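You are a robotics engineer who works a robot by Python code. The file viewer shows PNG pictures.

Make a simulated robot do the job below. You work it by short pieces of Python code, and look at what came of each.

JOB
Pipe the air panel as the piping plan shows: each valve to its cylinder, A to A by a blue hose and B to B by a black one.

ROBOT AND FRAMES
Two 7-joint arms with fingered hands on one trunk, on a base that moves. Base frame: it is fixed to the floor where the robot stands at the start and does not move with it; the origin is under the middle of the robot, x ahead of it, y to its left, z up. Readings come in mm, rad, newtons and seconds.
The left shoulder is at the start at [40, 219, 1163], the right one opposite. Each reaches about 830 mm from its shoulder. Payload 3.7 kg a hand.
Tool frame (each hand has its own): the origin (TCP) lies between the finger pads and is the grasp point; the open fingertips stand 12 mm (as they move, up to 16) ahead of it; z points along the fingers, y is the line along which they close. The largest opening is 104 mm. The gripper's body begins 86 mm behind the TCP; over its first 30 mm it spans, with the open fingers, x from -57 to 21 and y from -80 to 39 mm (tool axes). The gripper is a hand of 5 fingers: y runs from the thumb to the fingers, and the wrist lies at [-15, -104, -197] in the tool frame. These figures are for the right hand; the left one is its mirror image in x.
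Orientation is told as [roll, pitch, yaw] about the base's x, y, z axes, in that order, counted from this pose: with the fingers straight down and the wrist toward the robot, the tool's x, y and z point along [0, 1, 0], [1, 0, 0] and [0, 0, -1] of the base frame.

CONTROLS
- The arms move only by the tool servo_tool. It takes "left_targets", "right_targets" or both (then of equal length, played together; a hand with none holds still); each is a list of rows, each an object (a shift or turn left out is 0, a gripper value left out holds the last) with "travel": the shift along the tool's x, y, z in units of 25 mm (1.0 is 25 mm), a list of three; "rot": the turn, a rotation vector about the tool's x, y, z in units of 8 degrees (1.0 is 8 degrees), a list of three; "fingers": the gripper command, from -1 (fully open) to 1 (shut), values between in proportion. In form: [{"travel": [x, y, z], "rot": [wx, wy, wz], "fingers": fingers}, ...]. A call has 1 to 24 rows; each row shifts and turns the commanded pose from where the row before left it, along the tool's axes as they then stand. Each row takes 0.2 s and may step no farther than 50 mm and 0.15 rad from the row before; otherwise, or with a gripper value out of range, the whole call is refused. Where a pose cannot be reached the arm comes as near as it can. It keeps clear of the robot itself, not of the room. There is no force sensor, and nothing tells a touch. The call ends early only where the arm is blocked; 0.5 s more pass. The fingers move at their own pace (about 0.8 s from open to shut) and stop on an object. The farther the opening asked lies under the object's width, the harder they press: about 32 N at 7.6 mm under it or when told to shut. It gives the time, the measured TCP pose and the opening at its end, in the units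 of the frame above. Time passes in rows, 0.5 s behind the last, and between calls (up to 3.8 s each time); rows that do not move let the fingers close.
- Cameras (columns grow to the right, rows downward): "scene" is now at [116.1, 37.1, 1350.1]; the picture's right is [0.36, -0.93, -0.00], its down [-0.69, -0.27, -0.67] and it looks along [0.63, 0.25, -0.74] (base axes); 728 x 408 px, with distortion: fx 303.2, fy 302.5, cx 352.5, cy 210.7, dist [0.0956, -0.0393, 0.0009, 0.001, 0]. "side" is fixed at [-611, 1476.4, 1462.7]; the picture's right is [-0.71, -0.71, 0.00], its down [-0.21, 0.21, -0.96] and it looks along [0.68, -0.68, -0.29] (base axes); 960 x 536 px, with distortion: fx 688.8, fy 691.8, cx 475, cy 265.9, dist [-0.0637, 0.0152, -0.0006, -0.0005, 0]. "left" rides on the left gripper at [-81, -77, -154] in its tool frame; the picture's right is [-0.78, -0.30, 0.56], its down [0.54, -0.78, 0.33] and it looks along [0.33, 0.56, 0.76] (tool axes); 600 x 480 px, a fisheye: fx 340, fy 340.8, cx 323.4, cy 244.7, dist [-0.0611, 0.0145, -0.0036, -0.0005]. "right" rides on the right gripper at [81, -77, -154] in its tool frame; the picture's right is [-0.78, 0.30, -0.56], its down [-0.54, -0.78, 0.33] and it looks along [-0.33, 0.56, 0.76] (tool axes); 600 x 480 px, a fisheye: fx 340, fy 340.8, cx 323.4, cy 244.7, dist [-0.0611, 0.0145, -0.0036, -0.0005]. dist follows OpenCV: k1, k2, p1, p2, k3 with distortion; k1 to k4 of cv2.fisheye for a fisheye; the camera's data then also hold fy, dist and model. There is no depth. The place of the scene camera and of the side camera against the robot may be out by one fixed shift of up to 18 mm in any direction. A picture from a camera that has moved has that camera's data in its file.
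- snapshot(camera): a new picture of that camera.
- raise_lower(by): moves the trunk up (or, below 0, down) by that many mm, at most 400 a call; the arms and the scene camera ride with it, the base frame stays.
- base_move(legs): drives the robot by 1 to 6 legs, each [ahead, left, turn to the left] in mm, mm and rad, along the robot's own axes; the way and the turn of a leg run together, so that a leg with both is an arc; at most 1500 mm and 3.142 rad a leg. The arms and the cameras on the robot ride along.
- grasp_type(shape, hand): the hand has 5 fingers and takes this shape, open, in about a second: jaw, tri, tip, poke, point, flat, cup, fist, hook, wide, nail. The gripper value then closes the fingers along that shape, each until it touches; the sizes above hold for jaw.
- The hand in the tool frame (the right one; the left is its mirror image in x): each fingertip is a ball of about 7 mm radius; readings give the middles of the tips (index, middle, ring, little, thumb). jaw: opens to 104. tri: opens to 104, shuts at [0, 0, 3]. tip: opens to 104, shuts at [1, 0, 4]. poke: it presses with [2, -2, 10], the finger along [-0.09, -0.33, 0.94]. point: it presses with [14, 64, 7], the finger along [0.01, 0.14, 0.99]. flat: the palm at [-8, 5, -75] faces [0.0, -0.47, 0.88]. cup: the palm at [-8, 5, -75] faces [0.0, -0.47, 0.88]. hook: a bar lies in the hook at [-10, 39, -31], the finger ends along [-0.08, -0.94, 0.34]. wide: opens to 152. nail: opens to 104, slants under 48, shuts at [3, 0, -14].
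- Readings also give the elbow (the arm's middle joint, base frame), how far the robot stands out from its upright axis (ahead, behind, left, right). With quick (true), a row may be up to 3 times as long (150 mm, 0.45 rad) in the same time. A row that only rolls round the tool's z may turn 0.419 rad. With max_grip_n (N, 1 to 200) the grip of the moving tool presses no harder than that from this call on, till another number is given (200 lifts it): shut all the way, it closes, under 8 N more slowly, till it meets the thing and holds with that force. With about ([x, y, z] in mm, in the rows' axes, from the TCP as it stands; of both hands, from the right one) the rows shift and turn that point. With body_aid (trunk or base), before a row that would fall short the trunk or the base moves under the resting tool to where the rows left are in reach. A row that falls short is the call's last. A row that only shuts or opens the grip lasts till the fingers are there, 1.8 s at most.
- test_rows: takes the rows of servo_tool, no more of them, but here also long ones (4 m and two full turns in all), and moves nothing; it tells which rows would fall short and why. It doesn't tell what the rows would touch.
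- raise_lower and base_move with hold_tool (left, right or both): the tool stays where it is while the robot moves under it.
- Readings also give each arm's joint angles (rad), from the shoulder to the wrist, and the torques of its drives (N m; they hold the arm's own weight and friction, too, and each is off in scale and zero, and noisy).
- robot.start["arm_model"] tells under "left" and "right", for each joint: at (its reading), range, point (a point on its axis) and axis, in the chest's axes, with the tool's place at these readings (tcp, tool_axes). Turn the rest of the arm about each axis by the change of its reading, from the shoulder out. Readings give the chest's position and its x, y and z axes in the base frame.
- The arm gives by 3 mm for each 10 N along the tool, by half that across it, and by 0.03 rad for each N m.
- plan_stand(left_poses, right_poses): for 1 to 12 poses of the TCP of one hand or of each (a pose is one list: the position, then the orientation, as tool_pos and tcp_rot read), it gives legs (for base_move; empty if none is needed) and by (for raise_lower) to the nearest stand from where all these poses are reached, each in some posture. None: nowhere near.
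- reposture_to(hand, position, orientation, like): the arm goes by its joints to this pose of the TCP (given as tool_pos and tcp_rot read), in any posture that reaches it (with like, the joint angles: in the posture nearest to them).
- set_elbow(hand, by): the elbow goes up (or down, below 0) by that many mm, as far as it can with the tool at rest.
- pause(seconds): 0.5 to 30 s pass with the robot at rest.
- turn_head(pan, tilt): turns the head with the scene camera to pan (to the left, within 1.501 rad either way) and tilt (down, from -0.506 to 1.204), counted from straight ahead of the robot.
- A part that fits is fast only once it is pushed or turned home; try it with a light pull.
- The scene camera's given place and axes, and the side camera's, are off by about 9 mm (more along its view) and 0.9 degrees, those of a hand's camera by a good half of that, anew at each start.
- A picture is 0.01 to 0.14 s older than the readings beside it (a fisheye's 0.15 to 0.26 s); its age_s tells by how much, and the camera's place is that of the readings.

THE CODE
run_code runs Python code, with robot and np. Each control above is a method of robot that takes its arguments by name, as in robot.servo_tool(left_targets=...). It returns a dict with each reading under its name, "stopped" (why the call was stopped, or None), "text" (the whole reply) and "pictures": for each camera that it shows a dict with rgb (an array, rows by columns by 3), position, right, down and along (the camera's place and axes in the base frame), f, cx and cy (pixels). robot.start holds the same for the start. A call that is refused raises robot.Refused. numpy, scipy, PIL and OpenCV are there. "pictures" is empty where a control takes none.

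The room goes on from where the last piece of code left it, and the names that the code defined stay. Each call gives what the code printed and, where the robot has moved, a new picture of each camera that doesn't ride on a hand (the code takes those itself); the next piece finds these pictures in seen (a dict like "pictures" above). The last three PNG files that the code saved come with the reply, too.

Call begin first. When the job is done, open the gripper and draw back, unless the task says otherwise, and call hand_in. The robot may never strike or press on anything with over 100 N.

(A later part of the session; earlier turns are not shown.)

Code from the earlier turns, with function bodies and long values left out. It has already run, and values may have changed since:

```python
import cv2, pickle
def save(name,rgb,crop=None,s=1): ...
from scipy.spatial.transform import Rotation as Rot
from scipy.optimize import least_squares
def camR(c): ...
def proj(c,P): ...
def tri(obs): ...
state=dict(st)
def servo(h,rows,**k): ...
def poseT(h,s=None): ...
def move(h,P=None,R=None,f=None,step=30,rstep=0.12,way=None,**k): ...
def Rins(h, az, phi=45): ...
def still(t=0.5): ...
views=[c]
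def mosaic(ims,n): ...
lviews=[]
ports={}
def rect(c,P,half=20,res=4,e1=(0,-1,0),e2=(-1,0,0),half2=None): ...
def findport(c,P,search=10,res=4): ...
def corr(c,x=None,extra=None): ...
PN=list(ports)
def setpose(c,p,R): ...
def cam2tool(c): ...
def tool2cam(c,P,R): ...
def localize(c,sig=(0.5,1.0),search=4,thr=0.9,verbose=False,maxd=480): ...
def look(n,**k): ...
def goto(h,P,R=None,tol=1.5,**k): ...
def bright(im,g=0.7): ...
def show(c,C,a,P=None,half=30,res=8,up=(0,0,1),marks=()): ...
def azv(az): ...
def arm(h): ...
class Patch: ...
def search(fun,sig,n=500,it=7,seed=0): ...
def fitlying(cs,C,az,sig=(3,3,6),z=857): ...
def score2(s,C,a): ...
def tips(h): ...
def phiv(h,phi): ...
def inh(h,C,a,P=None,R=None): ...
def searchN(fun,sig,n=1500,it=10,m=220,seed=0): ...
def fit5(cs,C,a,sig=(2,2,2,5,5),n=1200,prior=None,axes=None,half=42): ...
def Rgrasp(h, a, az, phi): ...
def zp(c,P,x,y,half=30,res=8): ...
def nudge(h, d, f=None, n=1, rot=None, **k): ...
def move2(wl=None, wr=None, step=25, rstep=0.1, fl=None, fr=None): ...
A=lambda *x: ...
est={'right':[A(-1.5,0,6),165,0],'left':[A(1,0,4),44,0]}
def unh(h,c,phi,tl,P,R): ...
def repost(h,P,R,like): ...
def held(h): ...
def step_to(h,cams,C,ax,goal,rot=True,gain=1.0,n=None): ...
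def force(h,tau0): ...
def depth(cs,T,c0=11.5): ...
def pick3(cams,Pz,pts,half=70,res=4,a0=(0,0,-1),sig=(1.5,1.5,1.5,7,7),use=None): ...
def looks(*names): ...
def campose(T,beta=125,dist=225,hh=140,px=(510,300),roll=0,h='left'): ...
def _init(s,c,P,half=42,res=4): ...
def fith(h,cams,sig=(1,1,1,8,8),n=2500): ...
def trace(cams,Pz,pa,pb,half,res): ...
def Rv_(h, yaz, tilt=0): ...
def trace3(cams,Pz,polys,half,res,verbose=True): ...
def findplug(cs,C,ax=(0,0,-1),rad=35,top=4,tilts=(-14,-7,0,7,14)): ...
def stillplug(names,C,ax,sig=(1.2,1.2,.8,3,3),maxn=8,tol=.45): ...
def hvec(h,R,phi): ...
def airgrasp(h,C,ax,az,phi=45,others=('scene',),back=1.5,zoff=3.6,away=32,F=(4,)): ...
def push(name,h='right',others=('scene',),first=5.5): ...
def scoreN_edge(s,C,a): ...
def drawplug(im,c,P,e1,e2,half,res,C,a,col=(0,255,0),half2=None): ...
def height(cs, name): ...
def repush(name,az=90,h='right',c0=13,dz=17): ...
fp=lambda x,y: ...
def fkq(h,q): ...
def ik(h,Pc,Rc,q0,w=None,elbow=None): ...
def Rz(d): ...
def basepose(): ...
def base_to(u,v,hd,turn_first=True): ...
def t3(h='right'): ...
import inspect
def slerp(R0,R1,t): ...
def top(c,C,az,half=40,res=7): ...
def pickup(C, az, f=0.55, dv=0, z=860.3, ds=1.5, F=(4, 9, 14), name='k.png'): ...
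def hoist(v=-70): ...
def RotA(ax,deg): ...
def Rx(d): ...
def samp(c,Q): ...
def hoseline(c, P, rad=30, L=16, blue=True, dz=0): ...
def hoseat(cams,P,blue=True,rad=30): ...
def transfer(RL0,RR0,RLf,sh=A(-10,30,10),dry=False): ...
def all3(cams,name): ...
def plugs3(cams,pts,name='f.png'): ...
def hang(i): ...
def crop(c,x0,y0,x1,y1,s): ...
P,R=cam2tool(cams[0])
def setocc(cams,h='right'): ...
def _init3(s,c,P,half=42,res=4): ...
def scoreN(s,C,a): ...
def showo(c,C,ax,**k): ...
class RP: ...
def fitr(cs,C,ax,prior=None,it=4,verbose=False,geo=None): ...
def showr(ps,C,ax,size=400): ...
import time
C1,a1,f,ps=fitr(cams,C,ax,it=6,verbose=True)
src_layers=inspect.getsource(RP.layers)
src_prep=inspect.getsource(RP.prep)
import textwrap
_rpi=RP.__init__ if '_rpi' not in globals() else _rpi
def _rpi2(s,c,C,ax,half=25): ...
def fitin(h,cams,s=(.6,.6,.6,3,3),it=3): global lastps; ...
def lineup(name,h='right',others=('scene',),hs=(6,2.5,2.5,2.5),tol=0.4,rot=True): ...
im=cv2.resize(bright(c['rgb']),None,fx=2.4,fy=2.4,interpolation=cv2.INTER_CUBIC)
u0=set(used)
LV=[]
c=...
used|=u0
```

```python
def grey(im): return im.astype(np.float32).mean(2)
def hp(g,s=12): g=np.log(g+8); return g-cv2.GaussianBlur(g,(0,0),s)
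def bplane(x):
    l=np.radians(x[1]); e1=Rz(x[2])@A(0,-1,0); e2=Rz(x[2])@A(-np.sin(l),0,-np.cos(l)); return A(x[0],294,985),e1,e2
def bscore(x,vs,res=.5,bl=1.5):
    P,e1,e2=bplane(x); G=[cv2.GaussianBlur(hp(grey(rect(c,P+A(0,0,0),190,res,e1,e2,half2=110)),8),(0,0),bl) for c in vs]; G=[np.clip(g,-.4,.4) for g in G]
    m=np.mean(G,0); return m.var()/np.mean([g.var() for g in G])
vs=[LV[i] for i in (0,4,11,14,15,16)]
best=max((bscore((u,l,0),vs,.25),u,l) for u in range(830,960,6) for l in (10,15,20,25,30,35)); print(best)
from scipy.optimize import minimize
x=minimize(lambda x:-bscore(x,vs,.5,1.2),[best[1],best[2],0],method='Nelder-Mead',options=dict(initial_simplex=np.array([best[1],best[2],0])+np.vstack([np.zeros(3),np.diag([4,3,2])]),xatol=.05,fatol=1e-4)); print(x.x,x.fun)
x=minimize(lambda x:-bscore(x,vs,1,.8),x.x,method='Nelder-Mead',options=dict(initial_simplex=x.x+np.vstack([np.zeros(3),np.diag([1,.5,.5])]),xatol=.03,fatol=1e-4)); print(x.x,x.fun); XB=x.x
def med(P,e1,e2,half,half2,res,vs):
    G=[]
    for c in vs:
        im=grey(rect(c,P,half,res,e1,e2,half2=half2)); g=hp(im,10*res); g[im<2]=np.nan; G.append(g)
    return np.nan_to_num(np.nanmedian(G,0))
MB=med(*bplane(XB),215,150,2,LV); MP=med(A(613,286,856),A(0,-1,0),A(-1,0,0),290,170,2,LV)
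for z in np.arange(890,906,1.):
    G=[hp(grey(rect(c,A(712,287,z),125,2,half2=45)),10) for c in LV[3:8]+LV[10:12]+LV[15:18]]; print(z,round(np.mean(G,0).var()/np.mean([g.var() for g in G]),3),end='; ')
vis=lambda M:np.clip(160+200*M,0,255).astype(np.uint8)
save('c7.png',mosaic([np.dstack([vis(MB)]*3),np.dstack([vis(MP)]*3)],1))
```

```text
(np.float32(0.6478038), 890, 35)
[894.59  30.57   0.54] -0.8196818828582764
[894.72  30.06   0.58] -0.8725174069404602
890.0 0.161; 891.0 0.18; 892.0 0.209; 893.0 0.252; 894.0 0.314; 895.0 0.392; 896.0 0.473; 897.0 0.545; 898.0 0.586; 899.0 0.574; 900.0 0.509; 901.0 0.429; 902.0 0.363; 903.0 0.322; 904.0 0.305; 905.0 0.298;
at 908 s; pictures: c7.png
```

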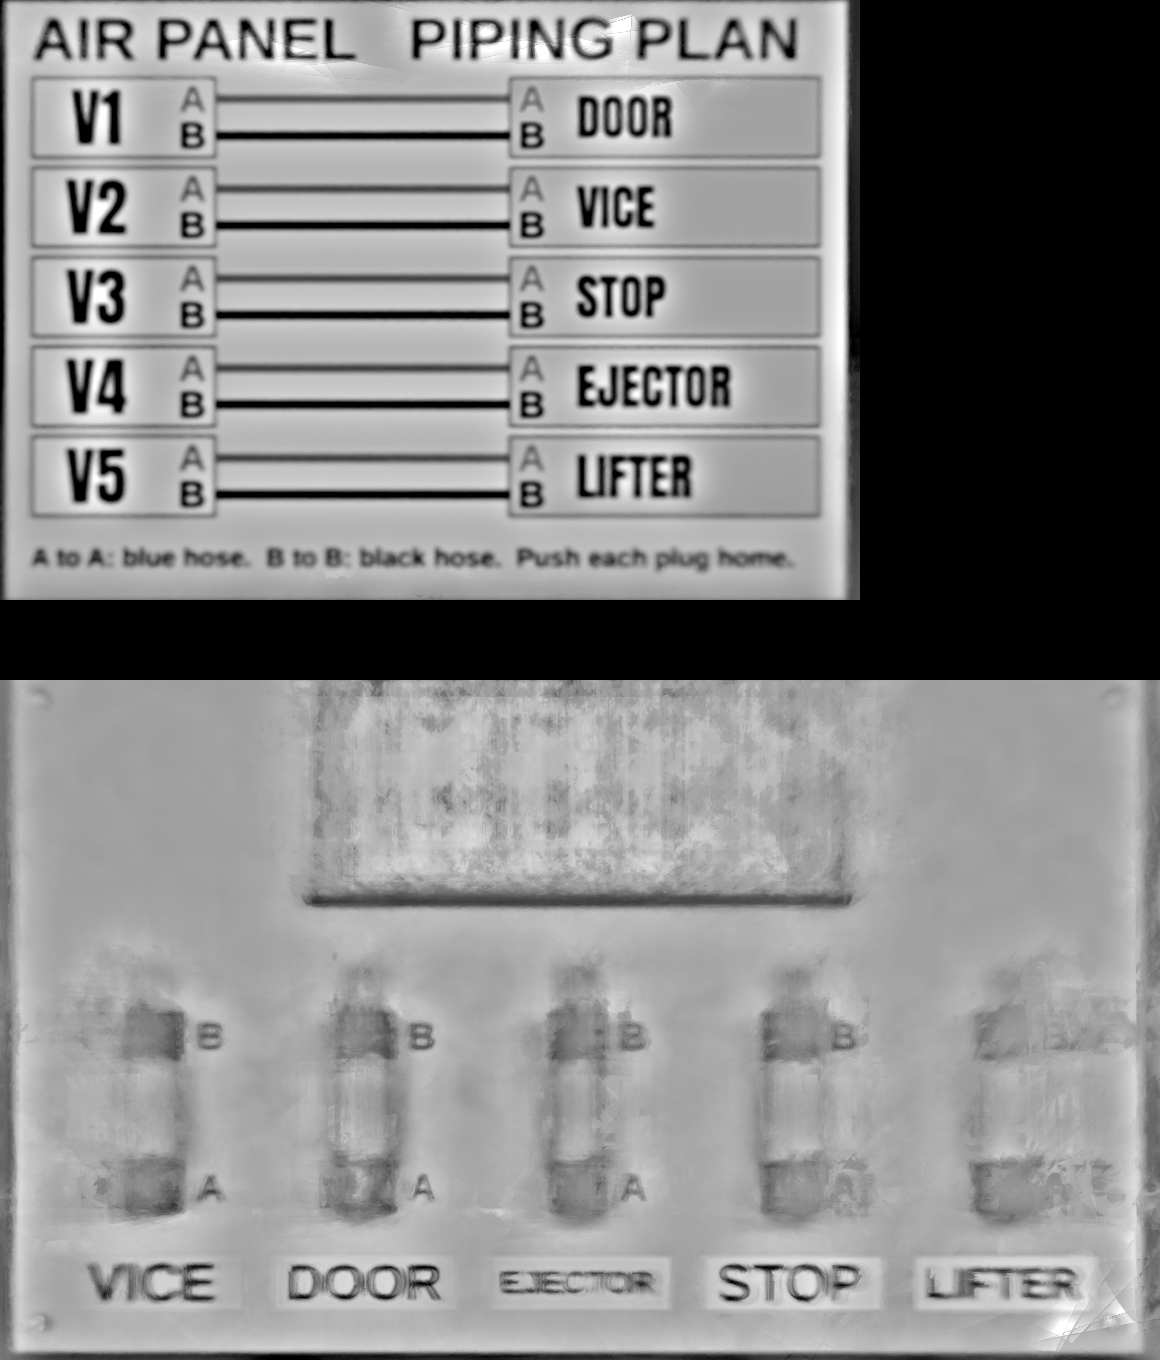

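```python
LR=2.
def lmatch(c,L,search=3.,T=None):
    T=L['T'] if T is None else T; hs=T.shape[0]/LR/2; half=hs+search
    g=np.log(grey(rect(c,L['P'],half+1e-6,LR,L['e1'],L['e2']))+8)
    m=cv2.matchTemplate(g,T,cv2.TM_CCOEFF_NORMED); j,i=np.unravel_index(m.argmax(),m.shape)
    if not(0<i<m.shape[1]-1 and 0<j<m.shape[0]-1): return None,0
    di=.5*(m[j,i-1]-m[j,i+1])/(m[j,i-1]-2*m[j,i]+m[j,i+1]); dj=.5*(m[j-1,i]-m[j+1,i])/(m[j-1,i]-2*m[j,i]+m[j+1,i])
    if g[j:j+T.shape[0],i:i+T.shape[1]].std()<.35*T.std(): return None,0
    return L['P']+((i+di)/LR-search)*L['e1']+((j+dj)/LR-search)*L['e2'],float(m[j,i])
def lres(c,L):
    uv=proj(c,L['P']); H_,W_=c['rgb'].shape[:2]
    if not(18<uv[0]<W_-18 and 18<uv[1]<H_-18) or (L['P']-c['position'])@c['along']<30: return 0
    J=np.c_[proj(c,L['P']+L['e1'])-uv,proj(c,L['P']+L['e2'])-uv]; return np.linalg.svd(J)[1][1]
def mkland(P,e1,e2,hs,name):
    L=dict(P=np.array(P,float),e1=e1,e2=e2,name=name); vs=sorted([c for c in LV if c['nports']>=8 and lres(c,L)>.45],key=lambda c:-lres(c,L))
    pat=lambda c,Q:np.log(grey(rect(c,Q,hs+1e-6,LR,e1,e2))+8)
    cand=[]
    for c in vs[:8]:
        T=pat(c,L['P']); ob=[(d,*lmatch(d,L,4.,T)) for d in vs]; ob=[o for o in ob if o[2]>.8]; cand.append((len(ob)+lres(c,L),ob))
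    if not cand: return None
    ob=max(cand,key=lambda x:x[0])[1]
    for k in range(3):
        if len(ob)<4: return None
        Q,r=tri([(d,proj(d,q)) for d,q,s_ in ob]); ob=[o for o,e in zip(ob,r) if e<=max(.5,np.median(r)*2)]
    if len(ob)<4 or np.linalg.norm(Q-L['P'])>6: return None
    L['P']=Q; G=[pat(d,Q) for d,q,s_ in ob[:6]]; L['T']=np.mean([g-g.mean() for g in G],0).astype(np.float32); L['n']=len(ob); L['r']=np.mean(r); return L
LM=[]; Pb,b1,b2=bplane(XB); bp=lambda x,y:Pb+(x/2-215)*b1+(y/2-150)*b2; E1,E2=A(0,-1,0),A(-1,0,0)
todo=[(bp(x,y+dy),b1,b2,hs,'b') for y in (117,207,297,387,477) for x,dy,hs in ((97,0,16),(200,15,11),(525,15,11),(600,0,14),(650,0,14))]
todo+=[(bp(x,558),b1,b2,11,'t') for x in (60,140,225,300,385,470,545,620,690,765)]
for nm in ('VICE','DOOR','EJECTOR','STOP','LIFTER'):
    v=ports[nm+'A'][1]; todo+=[(A(529,v-29,856.5),E1,E2,8,nm+'a'),(A(605,v-29,856.5),E1,E2,8,nm+'b')]+[(A(482,v+d,857),E1,E2,12,nm) for d in (-24,0,24)]
MV=med(A(712,287,898.3),E1,E2,130,50,4,LV[3:8]+LV[10:14]+LV[15:18]+LV[21:27])
for t in todo:
    L=mkland(*t)
    if L: LM.append(L)
    else: print('no',t[4],t[0])
print(len(LM),[(L['name'],L['n'],round(L['r'],2),round(L['P'][2],1)) for L in LM])
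save('c8.png',np.dstack([vis(MV)]*3))
```

```text
no LIFTERa [529.    48.19 856.5 ]
no LIFTERb [605.    48.19 856.5 ]
58 [('b', 14, np.float64(0.21), np.float64(1064.3)), ('b', 18, np.float64(0.17), np.float64(1057.9)), ('b', 15, np.float64(0.11), np.float64(1057.7)), ('b', 12, np.float64(0.16), np.float64(1064.2)), ('b', 10, np.float64(0.11), np.float64(1064.3)), ('b', 21, np.float64(0.18), np.float64(1025.4)), ('b', 22, np.float64(0.17), np.float64(1019.0)), ('b', 23, np.float64(0.12), np.float64(1018.8)), ('b', 22, np.float64(0.11), np.float64(1025.3)), ('b', 20, np.float64(0.13), np.float64(1025.3)), ('b', 22, np.float64(0.16), np.float64(986.3)), ('b', 25, np.float64(0.14), np.float64(979.8)), ('b', 24, np.float64(0.1), np.float64(979.8)), ('b', 23, np.float64(0.11), np.float64(986.3)), ('b', 20, np.float64(0.12), np.float64(986.2)), ('b', 21, np.float64(0.14), np.float64(947.3)), ('b', 25, np.float64(0.11), np.float64(941.0)), ('b', 24, np.float64(0.08), np.float64(940.7)), ('b', 23, np.float64(0.1), np.float64(947.3)), ('b', 20, np.float64(0.07), np.float64(947.2)), ('b', 19, np.float64(0.12), np.float64(908.2)), ('b', 23, np.float64(0.08), np.float64(901.7)), ('b', 22, np.float64(0.07), np.float64(901.8)), ('b', 20, np.float64(0.07), np.float64(908.3)), ('b', 17, np.float64(0.05), np.float64(908.3)), ('t', 16, np.float64(0.11), np.float64(873.1)), ('t', 17, np.float64(0.12), np.float64(872.8)), ('t', 22, np.float64(0.15), np.float64(873.2)), ('t', 22, np.float64(0.1), np.float64(873.2)), ('t', 22, np.float64(0.15), np.float64(873.1)), ('t', 22, np.float64(0.13), np.float64(873.1)), ('t', 21, np.float64(0.08), np.float64(873.2)), ('t', 17, np.float64(0.12), np.float64(873.2)), ('t', 13, np.float64(0.14), np.float64(873.0)), ('t', 11, np.float64(0.13), np.float64(873.0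)), ('VICEa', 10, np.float64(0.11), np.float64(859.3)), ('VICEb', 15, np.float64(0.09), np.float64(859.5)), ('VICE', 9, np.float64(0.08), np.float64(859.0)), ('VICE', 7, np.float64(0.06), np.float64(859.1)), ('VICE', 5, np.float64(0.08), np.float64(859.1)), ('DOORa', 11, np.float64(0.07), np.float64(859.4)), ('DOORb', 17, np.float64(0.09), np.float64(859.5)), ('DOOR', 12, np.float64(0.08), np.float64(859.1)), ('DOOR', 11, np.float64(0.09), np.float64(859.1)), ('DOOR', 9, np.float64(0.07), np.float64(859.1)), ('EJECTORa', 10, np.float64(0.11), np.float64(859.3)), ('EJECTORb', 11, np.float64(0.07), np.float64(859.5)), ('EJECTOR', 10, np.float64(0.06), np.float64(859.1)), ('EJECTOR', 11, np.float64(0.08), np.float64(859.1)), ('EJECTOR', 12, np.float64(0.11), np.float64(859.1)), ('STOPa', 4, np.float64(0.1), np.float64(859.5)), ('STOPb', 9, np.float64(0.09), np.float64(859.4)), ('STOP', 7, np.float64(0.09), np.float64(859.1)), ('STOP', 10, np.float64(0.07), np.float64(859.1)), ('STOP', 8, np.float64(0.08), np.float64(859.1)), ('LIFTER', 4, np.float64(0.12), np.float64(859.3)), ('LIFTER', 5, np.float64(0.1), np.float64(859.2)), ('LIFTER', 6, np.float64(0.07), np.float64(859.2))]
at 908 s; pictures: c8.png
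```

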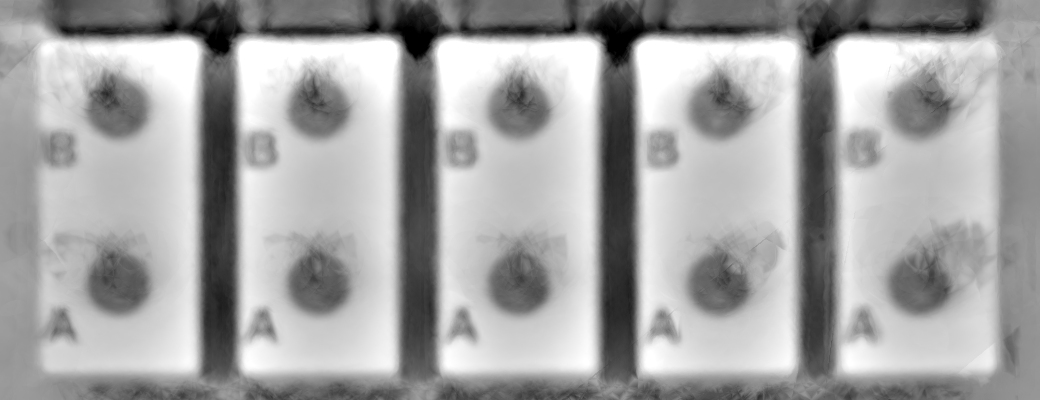

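```python
for k in range(5):
    for u,nm in ((680.3,'vA'),(724.5,'vB')):
        L=mkland(A(u,401.3-50*k,898.6),E1,E2,4.75,nm)
        if L: LM.append(L); print(nm,L['P'],L['n'],round(L['r'],2))
def localize(c,sig=(0.6,1.5),search=4,thr=0.9,verbose=False,maxd=480):
    c0=corr(c)
    if 'tool' in c:
        c1=tool2cam(c,*c['tool']); c0=setpose(c,(c0['position']+c1['position'])/2,Rot.from_matrix([camR(c0),camR(c1)]).mean().as_matrix())
    ob=[]; H,W=c['rgb'].shape[:2]; sc=c['name']=='scene'
    for n in PN:
        if n in used: continue
        uv=proj(c0,ports[n])
        if not(12<uv[0]<W-12 and 12<uv[1]<H-12) or np.linalg.norm(ports[n]-c0['position'])>maxd: continue
        u,s_=findport(c0,ports[n],search)
        if u is not None and s_>thr: ob.append((ports[n],u,.12))
    np_=len(ob)
    for L in LM:
        r=lres(c0,L)
        if r<(.33 if L['T'].shape[0]>35 else .6): continue
        q,s_=lmatch(c0,L,6. if sc else 3.5)
        if q is not None and s_>(.75 if sc else .85): ob.append((L['P'],proj(c0,q),.2))
    c0['nports']=(np_,len(ob)-np_)
    if len(ob)<2: return c0
    Pp=np.array([o[0] for o in ob]); U=np.array([o[1] for o in ob]); S=np.array([o[2] for o in ob])[:,None]; sg=np.array([sig[0]]*3+[sig[1]]*3)
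    def res(e): return np.r_[((proj(corr(c0,np.zeros(6),e),Pp)-U)/S).ravel(),e/sg]
    s_=least_squares(res,np.zeros(6),loss='soft_l1',f_scale=2.)
    if verbose: print(c['name'],c0['nports'],'corr',s_.x,'rms',round(s_.fun[:-6].std(),2))
    return corr(c0,np.zeros(6),s_.x)
t0=time.time(); cams=[look(n,verbose=True) for n in ('right','scene','left')]; print(time.time()-t0)
C,ax,f=fitin('right',cams,it=4); print(C,ax,f,est['right'],C+20*ax-ports['V1A'])
save('f.png',showr(lastps,C,ax,450))
```

```text
vA [679.82 401.68 899.44] 19 0.09
vB [724.31 401.86 899.49] 12 0.11
vA [680.13 350.66 899.35] 23 0.11
vB [724.06 350.78 899.45] 19 0.1
vA [680.16 300.91 899.28] 21 0.1
vB [724.16 300.82 899.56] 11 0.08
vA [679.76 251.47 899.17] 20 0.1
vB [724.18 251.77 899.32] 9 0.09
vA [680.   200.97 899.37] 15 0.07
vB [724.17 200.74 899.44] 6 0.08
right (0, 18) corr [ 0.42 -0.31 -0.11 -0.15  0.64 -0.17] rms 0.46
scene (9, 37) corr [ 0.39  0.39 -0.16 -0.61  1.12 -0.11] rms 0.45
left (5, 24) corr [-0.08  0.21 -0.06  0.48 -0.11  0.2 ] rms 0.39
4.4953813552856445
[692.58 386.43 934.39] [-0.02  0.   -1.  ] [0.79, 0.68, 0.41] [array([-1.36, -1.89,  7.18]), 44.3, -1.9] [ 1.23 -0.73  3.1 ]
at 908 s; pictures: f.png
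```

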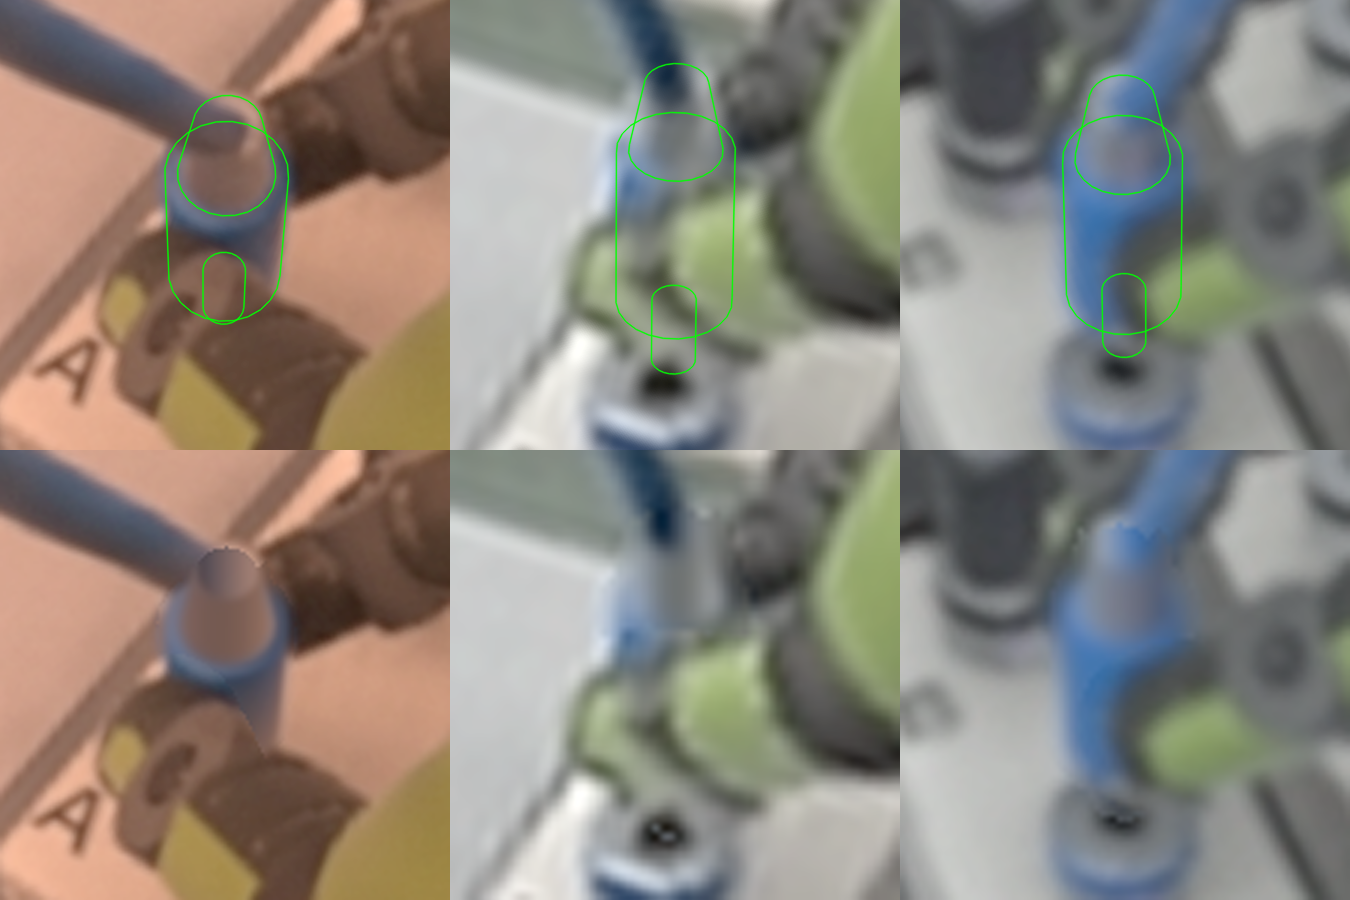

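```python
def mkrep(name,h='right',others=('scene','left')):
    T=ports[name]; names=(h,)+others; tau0=np.array(state[h+'_joint torques']); ims=[]
    def rep(tag,fit=True):
        cams=looks(*names); P,R=cam2tool(cams[0]); F=force(h,tau0); C,ax=unh(h,*est[h],P,R); e0=C+20*ax-T
        if fit: C,ax,f=fitin(h,cams)
        print(tag,'by hand',e0,'seen',C+20*ax-T,'ax',ax,est[h],'F',F,tips(h)[0].ravel())
        ims.append(np.vstack([show(c,C,ax,P=T+A(0,0,14),half=26,res=6,marks=[T]) for c in cams])); save('p.png',np.hstack(ims[-6:])); globals()['lcams']=cams; return C+20*ax-T
    return rep
rep=mkrep('V1A')
nudge('right',A(-.7,.5,-2.5)); rep('a'); nudge('right',A(0,0,-3)); rep('b')
```

```text
a by hand [0.14 0.25 0.91] seen [0.23 0.19 0.56] ax [-0.02 -0.01 -1.  ] [array([-1.57, -1.8 ,  7.47]), 44.6, -1.9] F [-1.25 -1.32  0.12] [  1.    8.9   5.5   1.2 -13.2   4.3]
b by hand [-0.04  0.11 -1.34] seen [-0.03 -0.09 -1.3 ] ax [-0.02 -0.02 -1.  ] [array([-1.51, -1.77,  7.46]), 45.3, -1.9] F [-0.69 -1.24 -1.31] [  1.    8.9   5.5   1.2 -13.2   4.3]
at 910 s; pictures: scene, side, p.png
```

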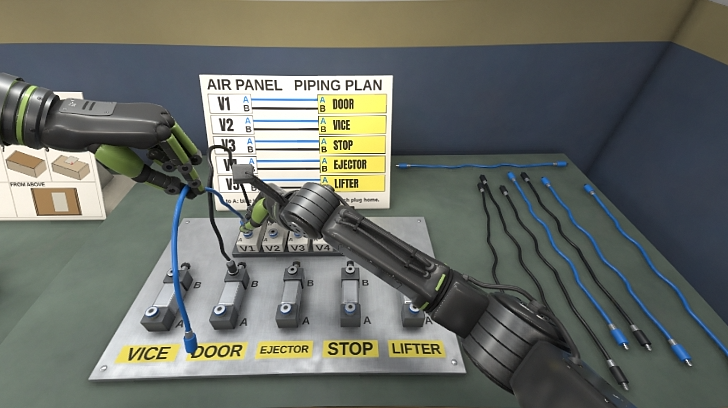

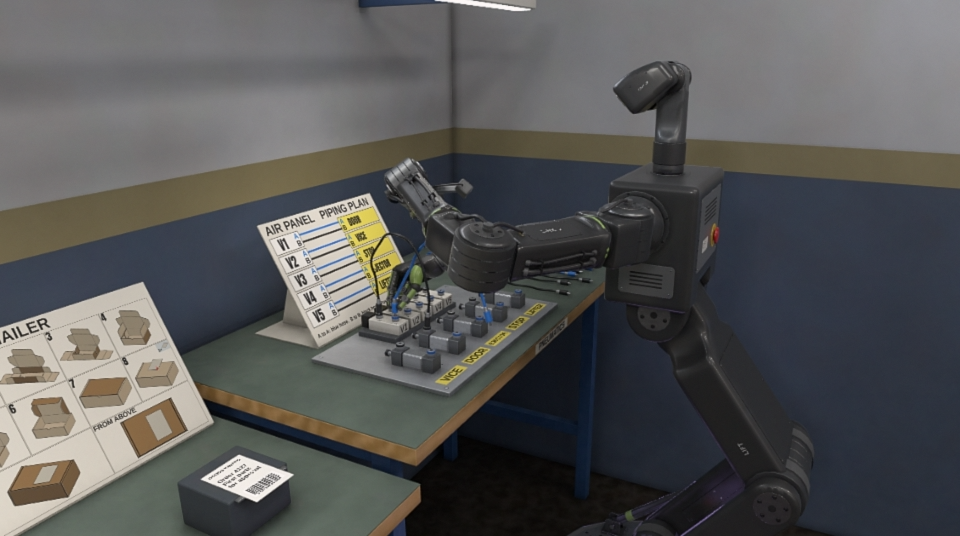

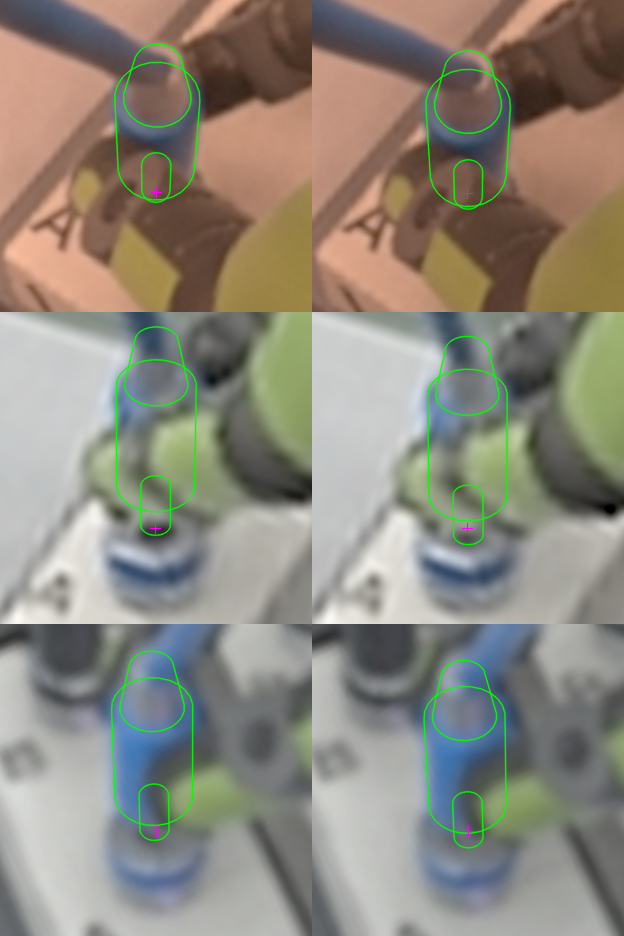

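```python
nudge('left',A(0,0,-10),n=2)
nudge('right',A(0,0,-5),n=2); rep('c'); nudge('right',A(0,0,-6),n=2); rep('d')
```

```text
c by hand [-0.09  0.28 -4.75] seen [ 0.11 -0.   -3.92] ax [-0.   -0.05 -1.  ] [array([-0.66, -1.91,  7.16]), 47.2, -0.9] F [-1.12  0.1  -4.2 ] [  2.2   7.5   4.7   1.2 -13.2   4.3]
d by hand [ 0.22  0.3  -6.04] seen [ 0.22 -0.03 -5.19] ax [ 0.02 -0.07 -1.  ] [array([-0.03, -2.06,  6.61]), 48.3, -0.4] F [-1.41  0.18 -8.76] [  2.4   8.2   3.6   1.2 -13.2   4.3]
at 914 s; pictures: scene, side, p.png
```

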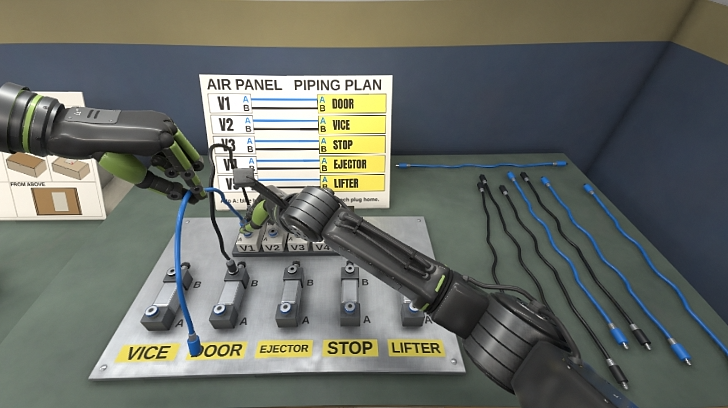

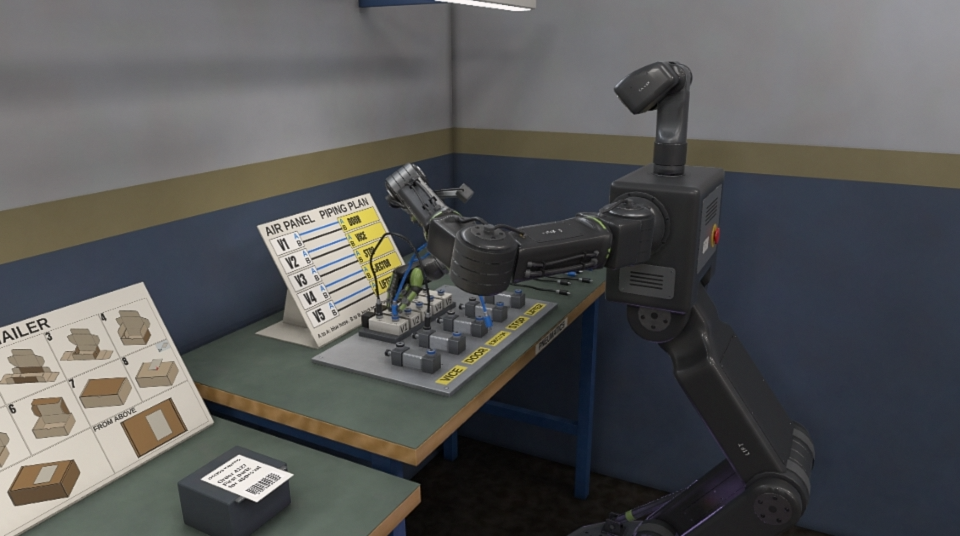

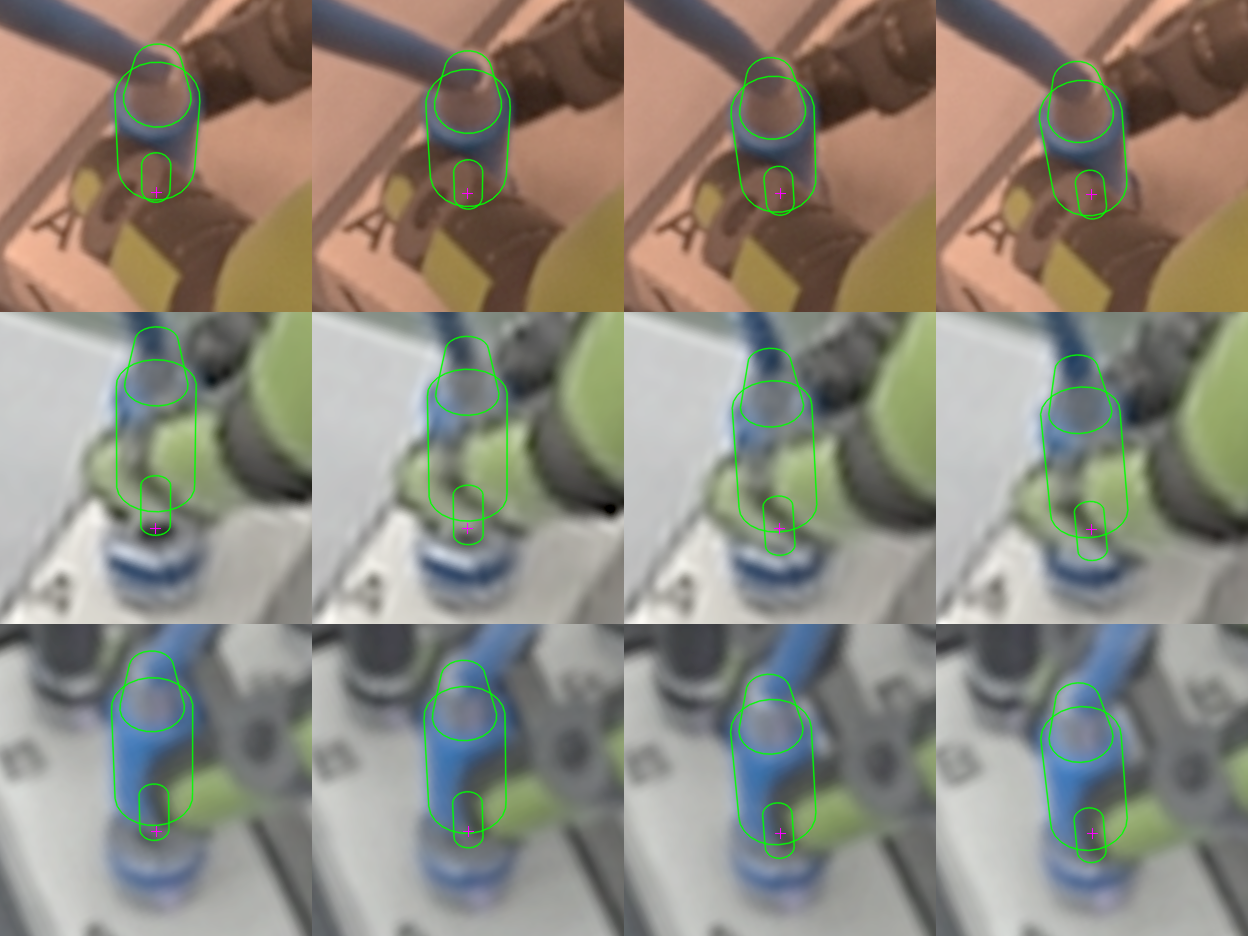

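```python
nudge('right',A(0,-1,-6),n=2); rep('e'); nudge('right',A(0,-.5,-4),n=2); rep('f')
```

```text
e by hand [  0.56  -1.08 -10.33] seen [  0.19  -0.81 -10.11] ax [ 0.01 -0.05 -1.  ] [array([ 0.17, -2.28,  6.48]), 47.7, -0.8] F [ -2.03  -0.99 -10.37] [  2.    7.8   3.9   1.6 -14.8   3.4]
f by hand [  0.72  -1.22 -11.11] seen [ 0.58 -0.37 -9.8 ] ax [ 0.02 -0.02 -1.  ] [array([ 1.33, -2.45,  5.75]), 46.1, -0.6] F [  1.02   1.49 -15.31] [  2.    7.8   3.9   2.7 -14.1   3. ]
at 916 s; pictures: scene, side, p.png
```

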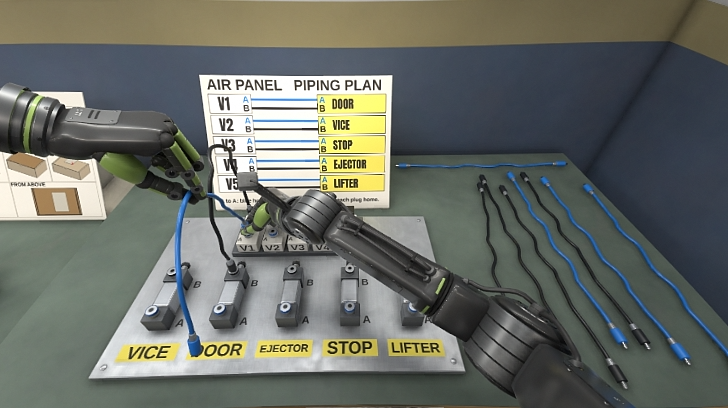

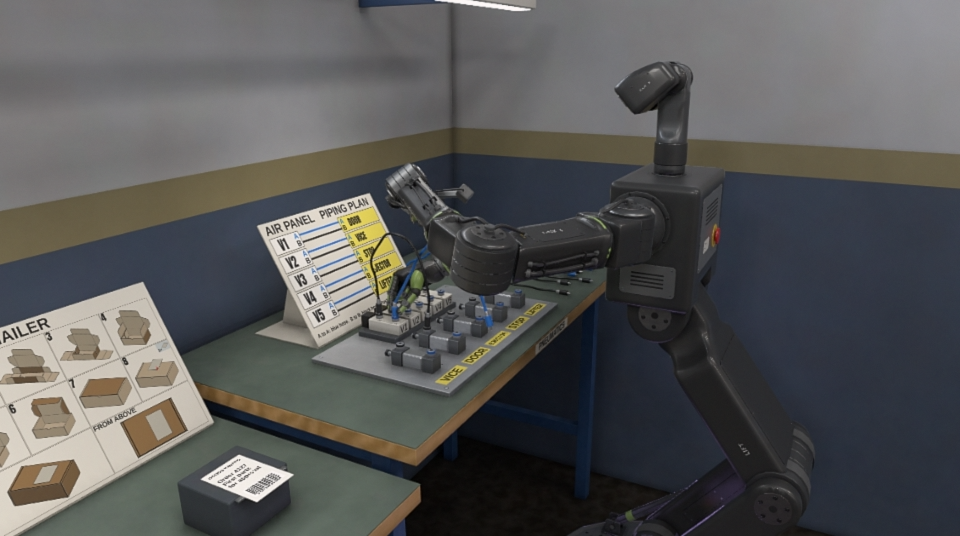

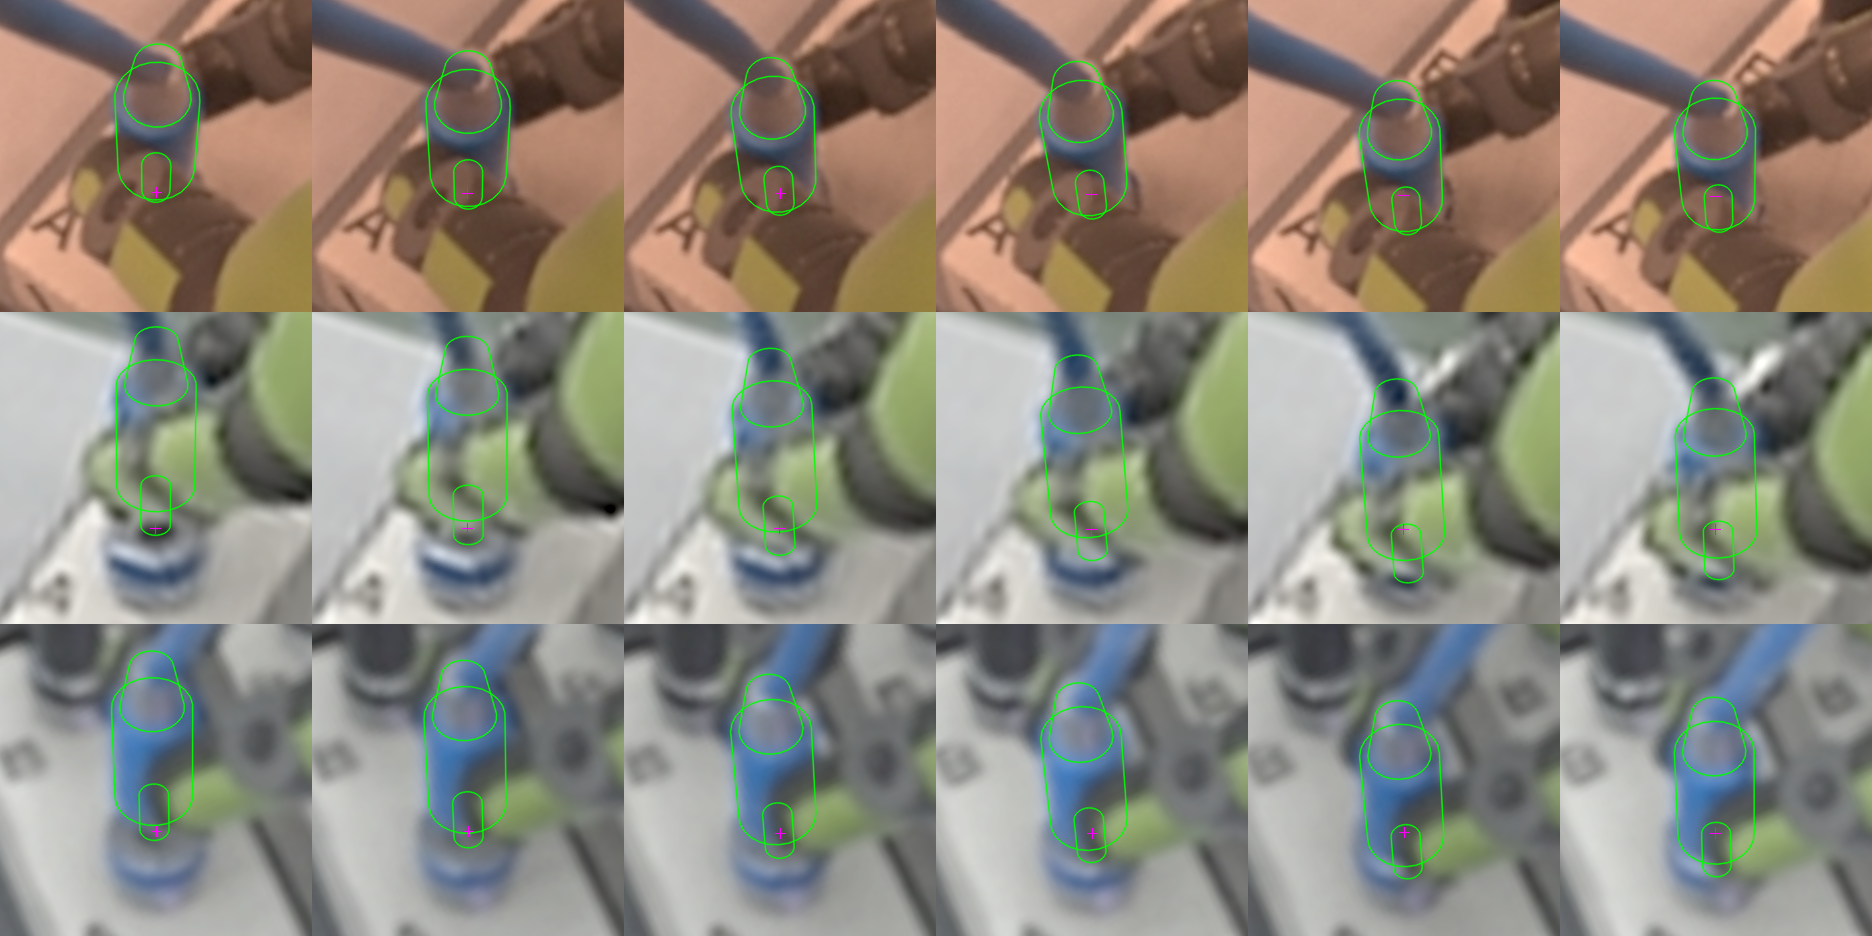

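```python
def release(name,up=10,az=90,f=.5):
    nudge('right',A(0,0,up),n=2); servo('right',[{'fingers':f},{},{}]); used.add(name)
    nudge('right',-45*azv(az)+A(0,0,25),n=4)
    cams=looks('right','scene','left'); T=ports[name]
    vis=[c for c in cams if (lambda u:12<u[0]<c['rgb'].shape[1]-12 and 12<u[1]<c['rgb'].shape[0]-12)(proj(c,T))]
    C,ax,f,ps=fitr(vis,T+A(0,0,11),A(0,0,-1)); print(name,'seated',C-T,ax,f,height(vis,name))
    save('s.png',np.hstack([show(c,C,ax,half=30,res=8) for c in vis])); return cams
cams=release('V1A'); all3(cams,'c9.png')
```

```text
V1A seated [-0.07 -0.03 10.31] [ 0.01 -0.01 -1.  ] [0.54, 0.92, 0.53] [(np.float64(10.3), 82), (np.float64(11.3), 95), (np.float64(10.6), 72)]
at 921 s; pictures: scene, side, s.png, c9.png
```

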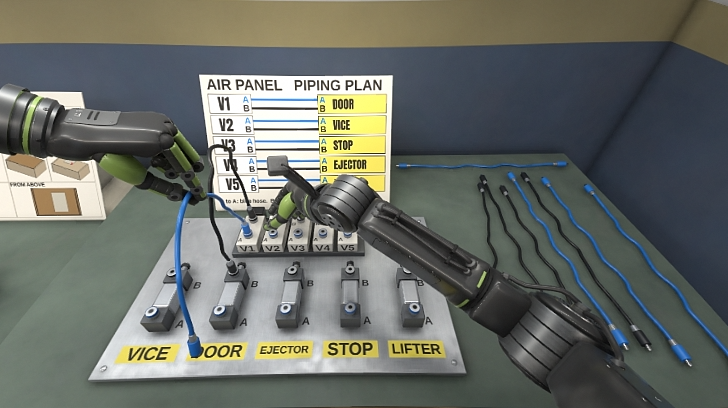

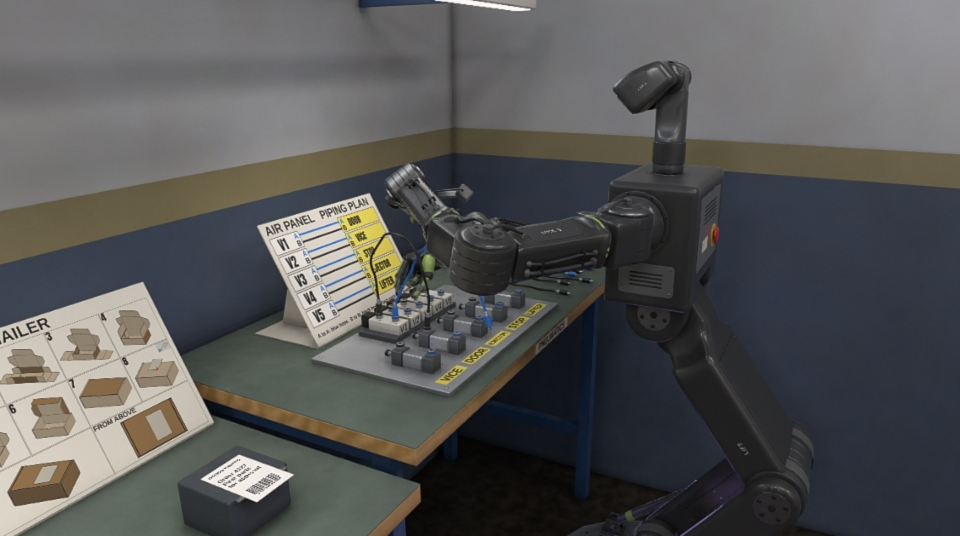

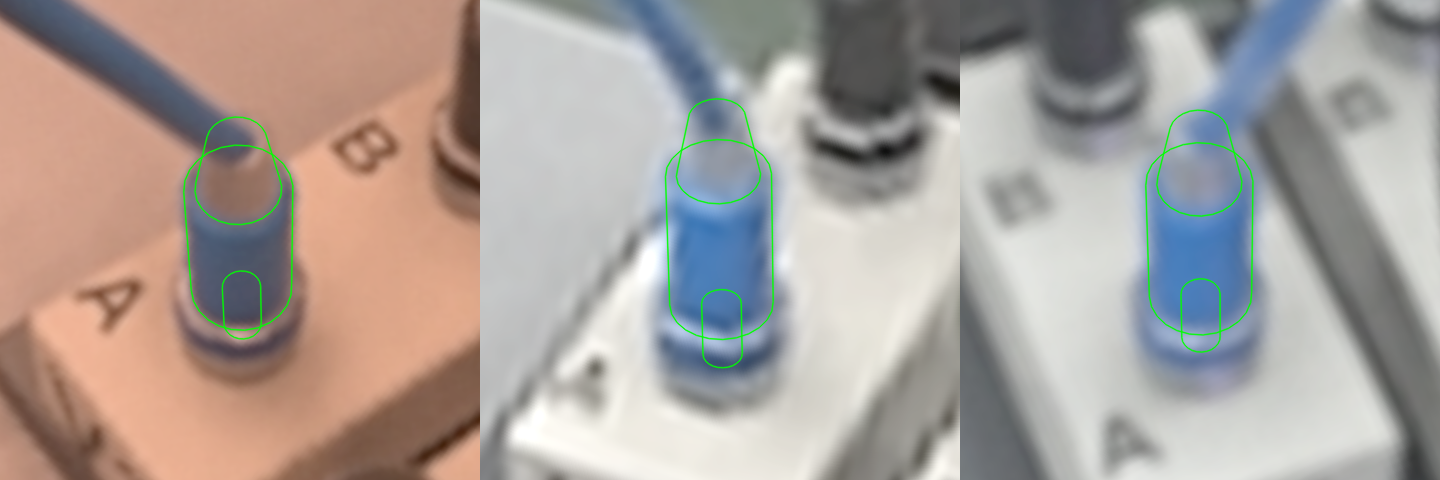

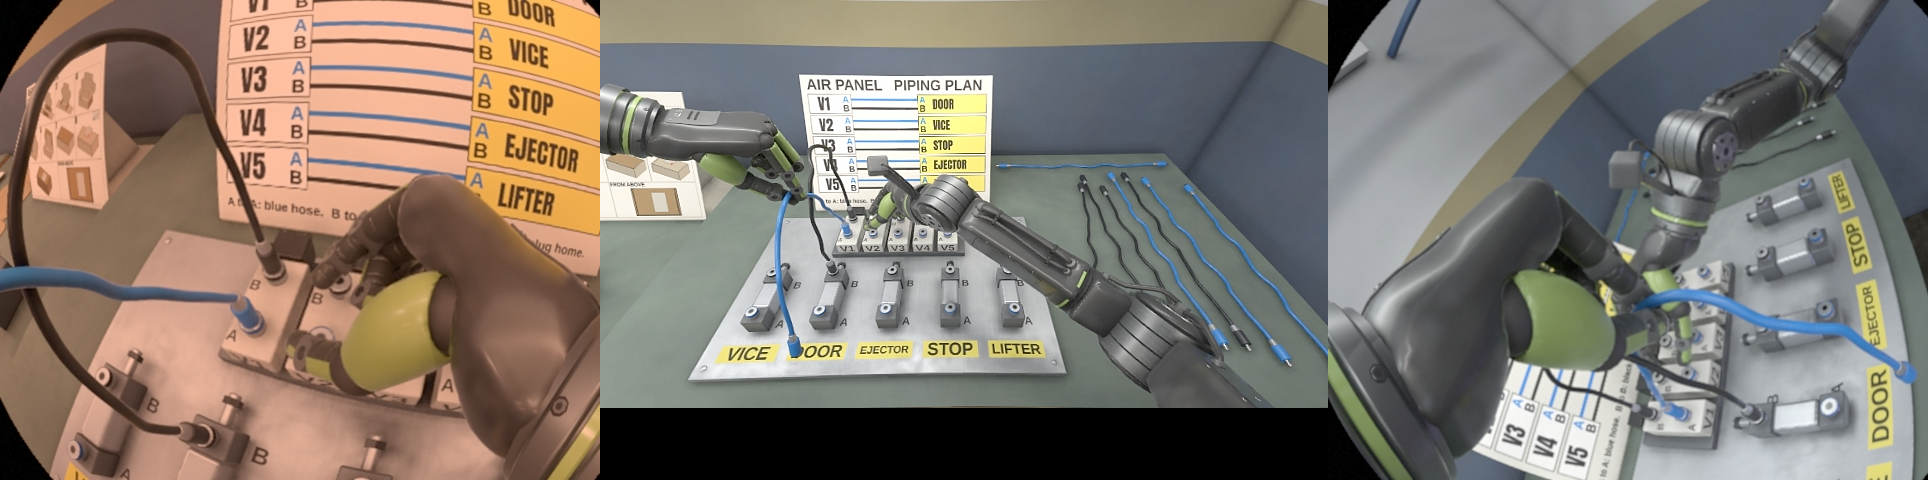

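```python
Rg=Rins('right',90,45)
move('right',way=[(A(670,270,1010),Rg),(A(505,270,1020),Rg)]); arm('right')
PL,RL=poseT('left'); print(PL); goto('left',A(628,366,1108),RL,step=6); still(2)
cams=looks('right','scene','left'); all3(cams,'d1.png')
def vis_(cams,C): return [c for c in cams if (lambda u:14<u[0]<c['rgb'].shape[1]-14 and 14<u[1]<c['rgb'].shape[0]-14)(proj(c,C))]
C,ax=hang(0); print(C,ax); vs=vis_(cams,C); C,ax,f=findplug(vs[:2],C,ax,rad=25); print(C,ax,f)
C,ax,f,ps=fitr(vis_(cams,C),C,ax); print(C,ax,f); save('f.png',showr(ps,C,ax,350))
```

```text
right q [ 0.88  0.38 -0.99  2.34  0.53 -1.47  1.73] elbow [ 399.24 -125.2   983.8 ] tcp [ 506.95  270.19 1018.5 ] w 25.7
[ 581.31  382.77 1100.4 ]
[502.8  367.79 948.32] [-0.36  0.02 -0.93]
[501.57 370.86 949.67] [-0.36 -0.02 -0.93] [113, 114]
[501.92 371.79 948.03] [-0.34  0.04 -0.94] [0.53, 0.71, 0.63]
at 929 s; pictures: scene, side, d1.png, f.png
```

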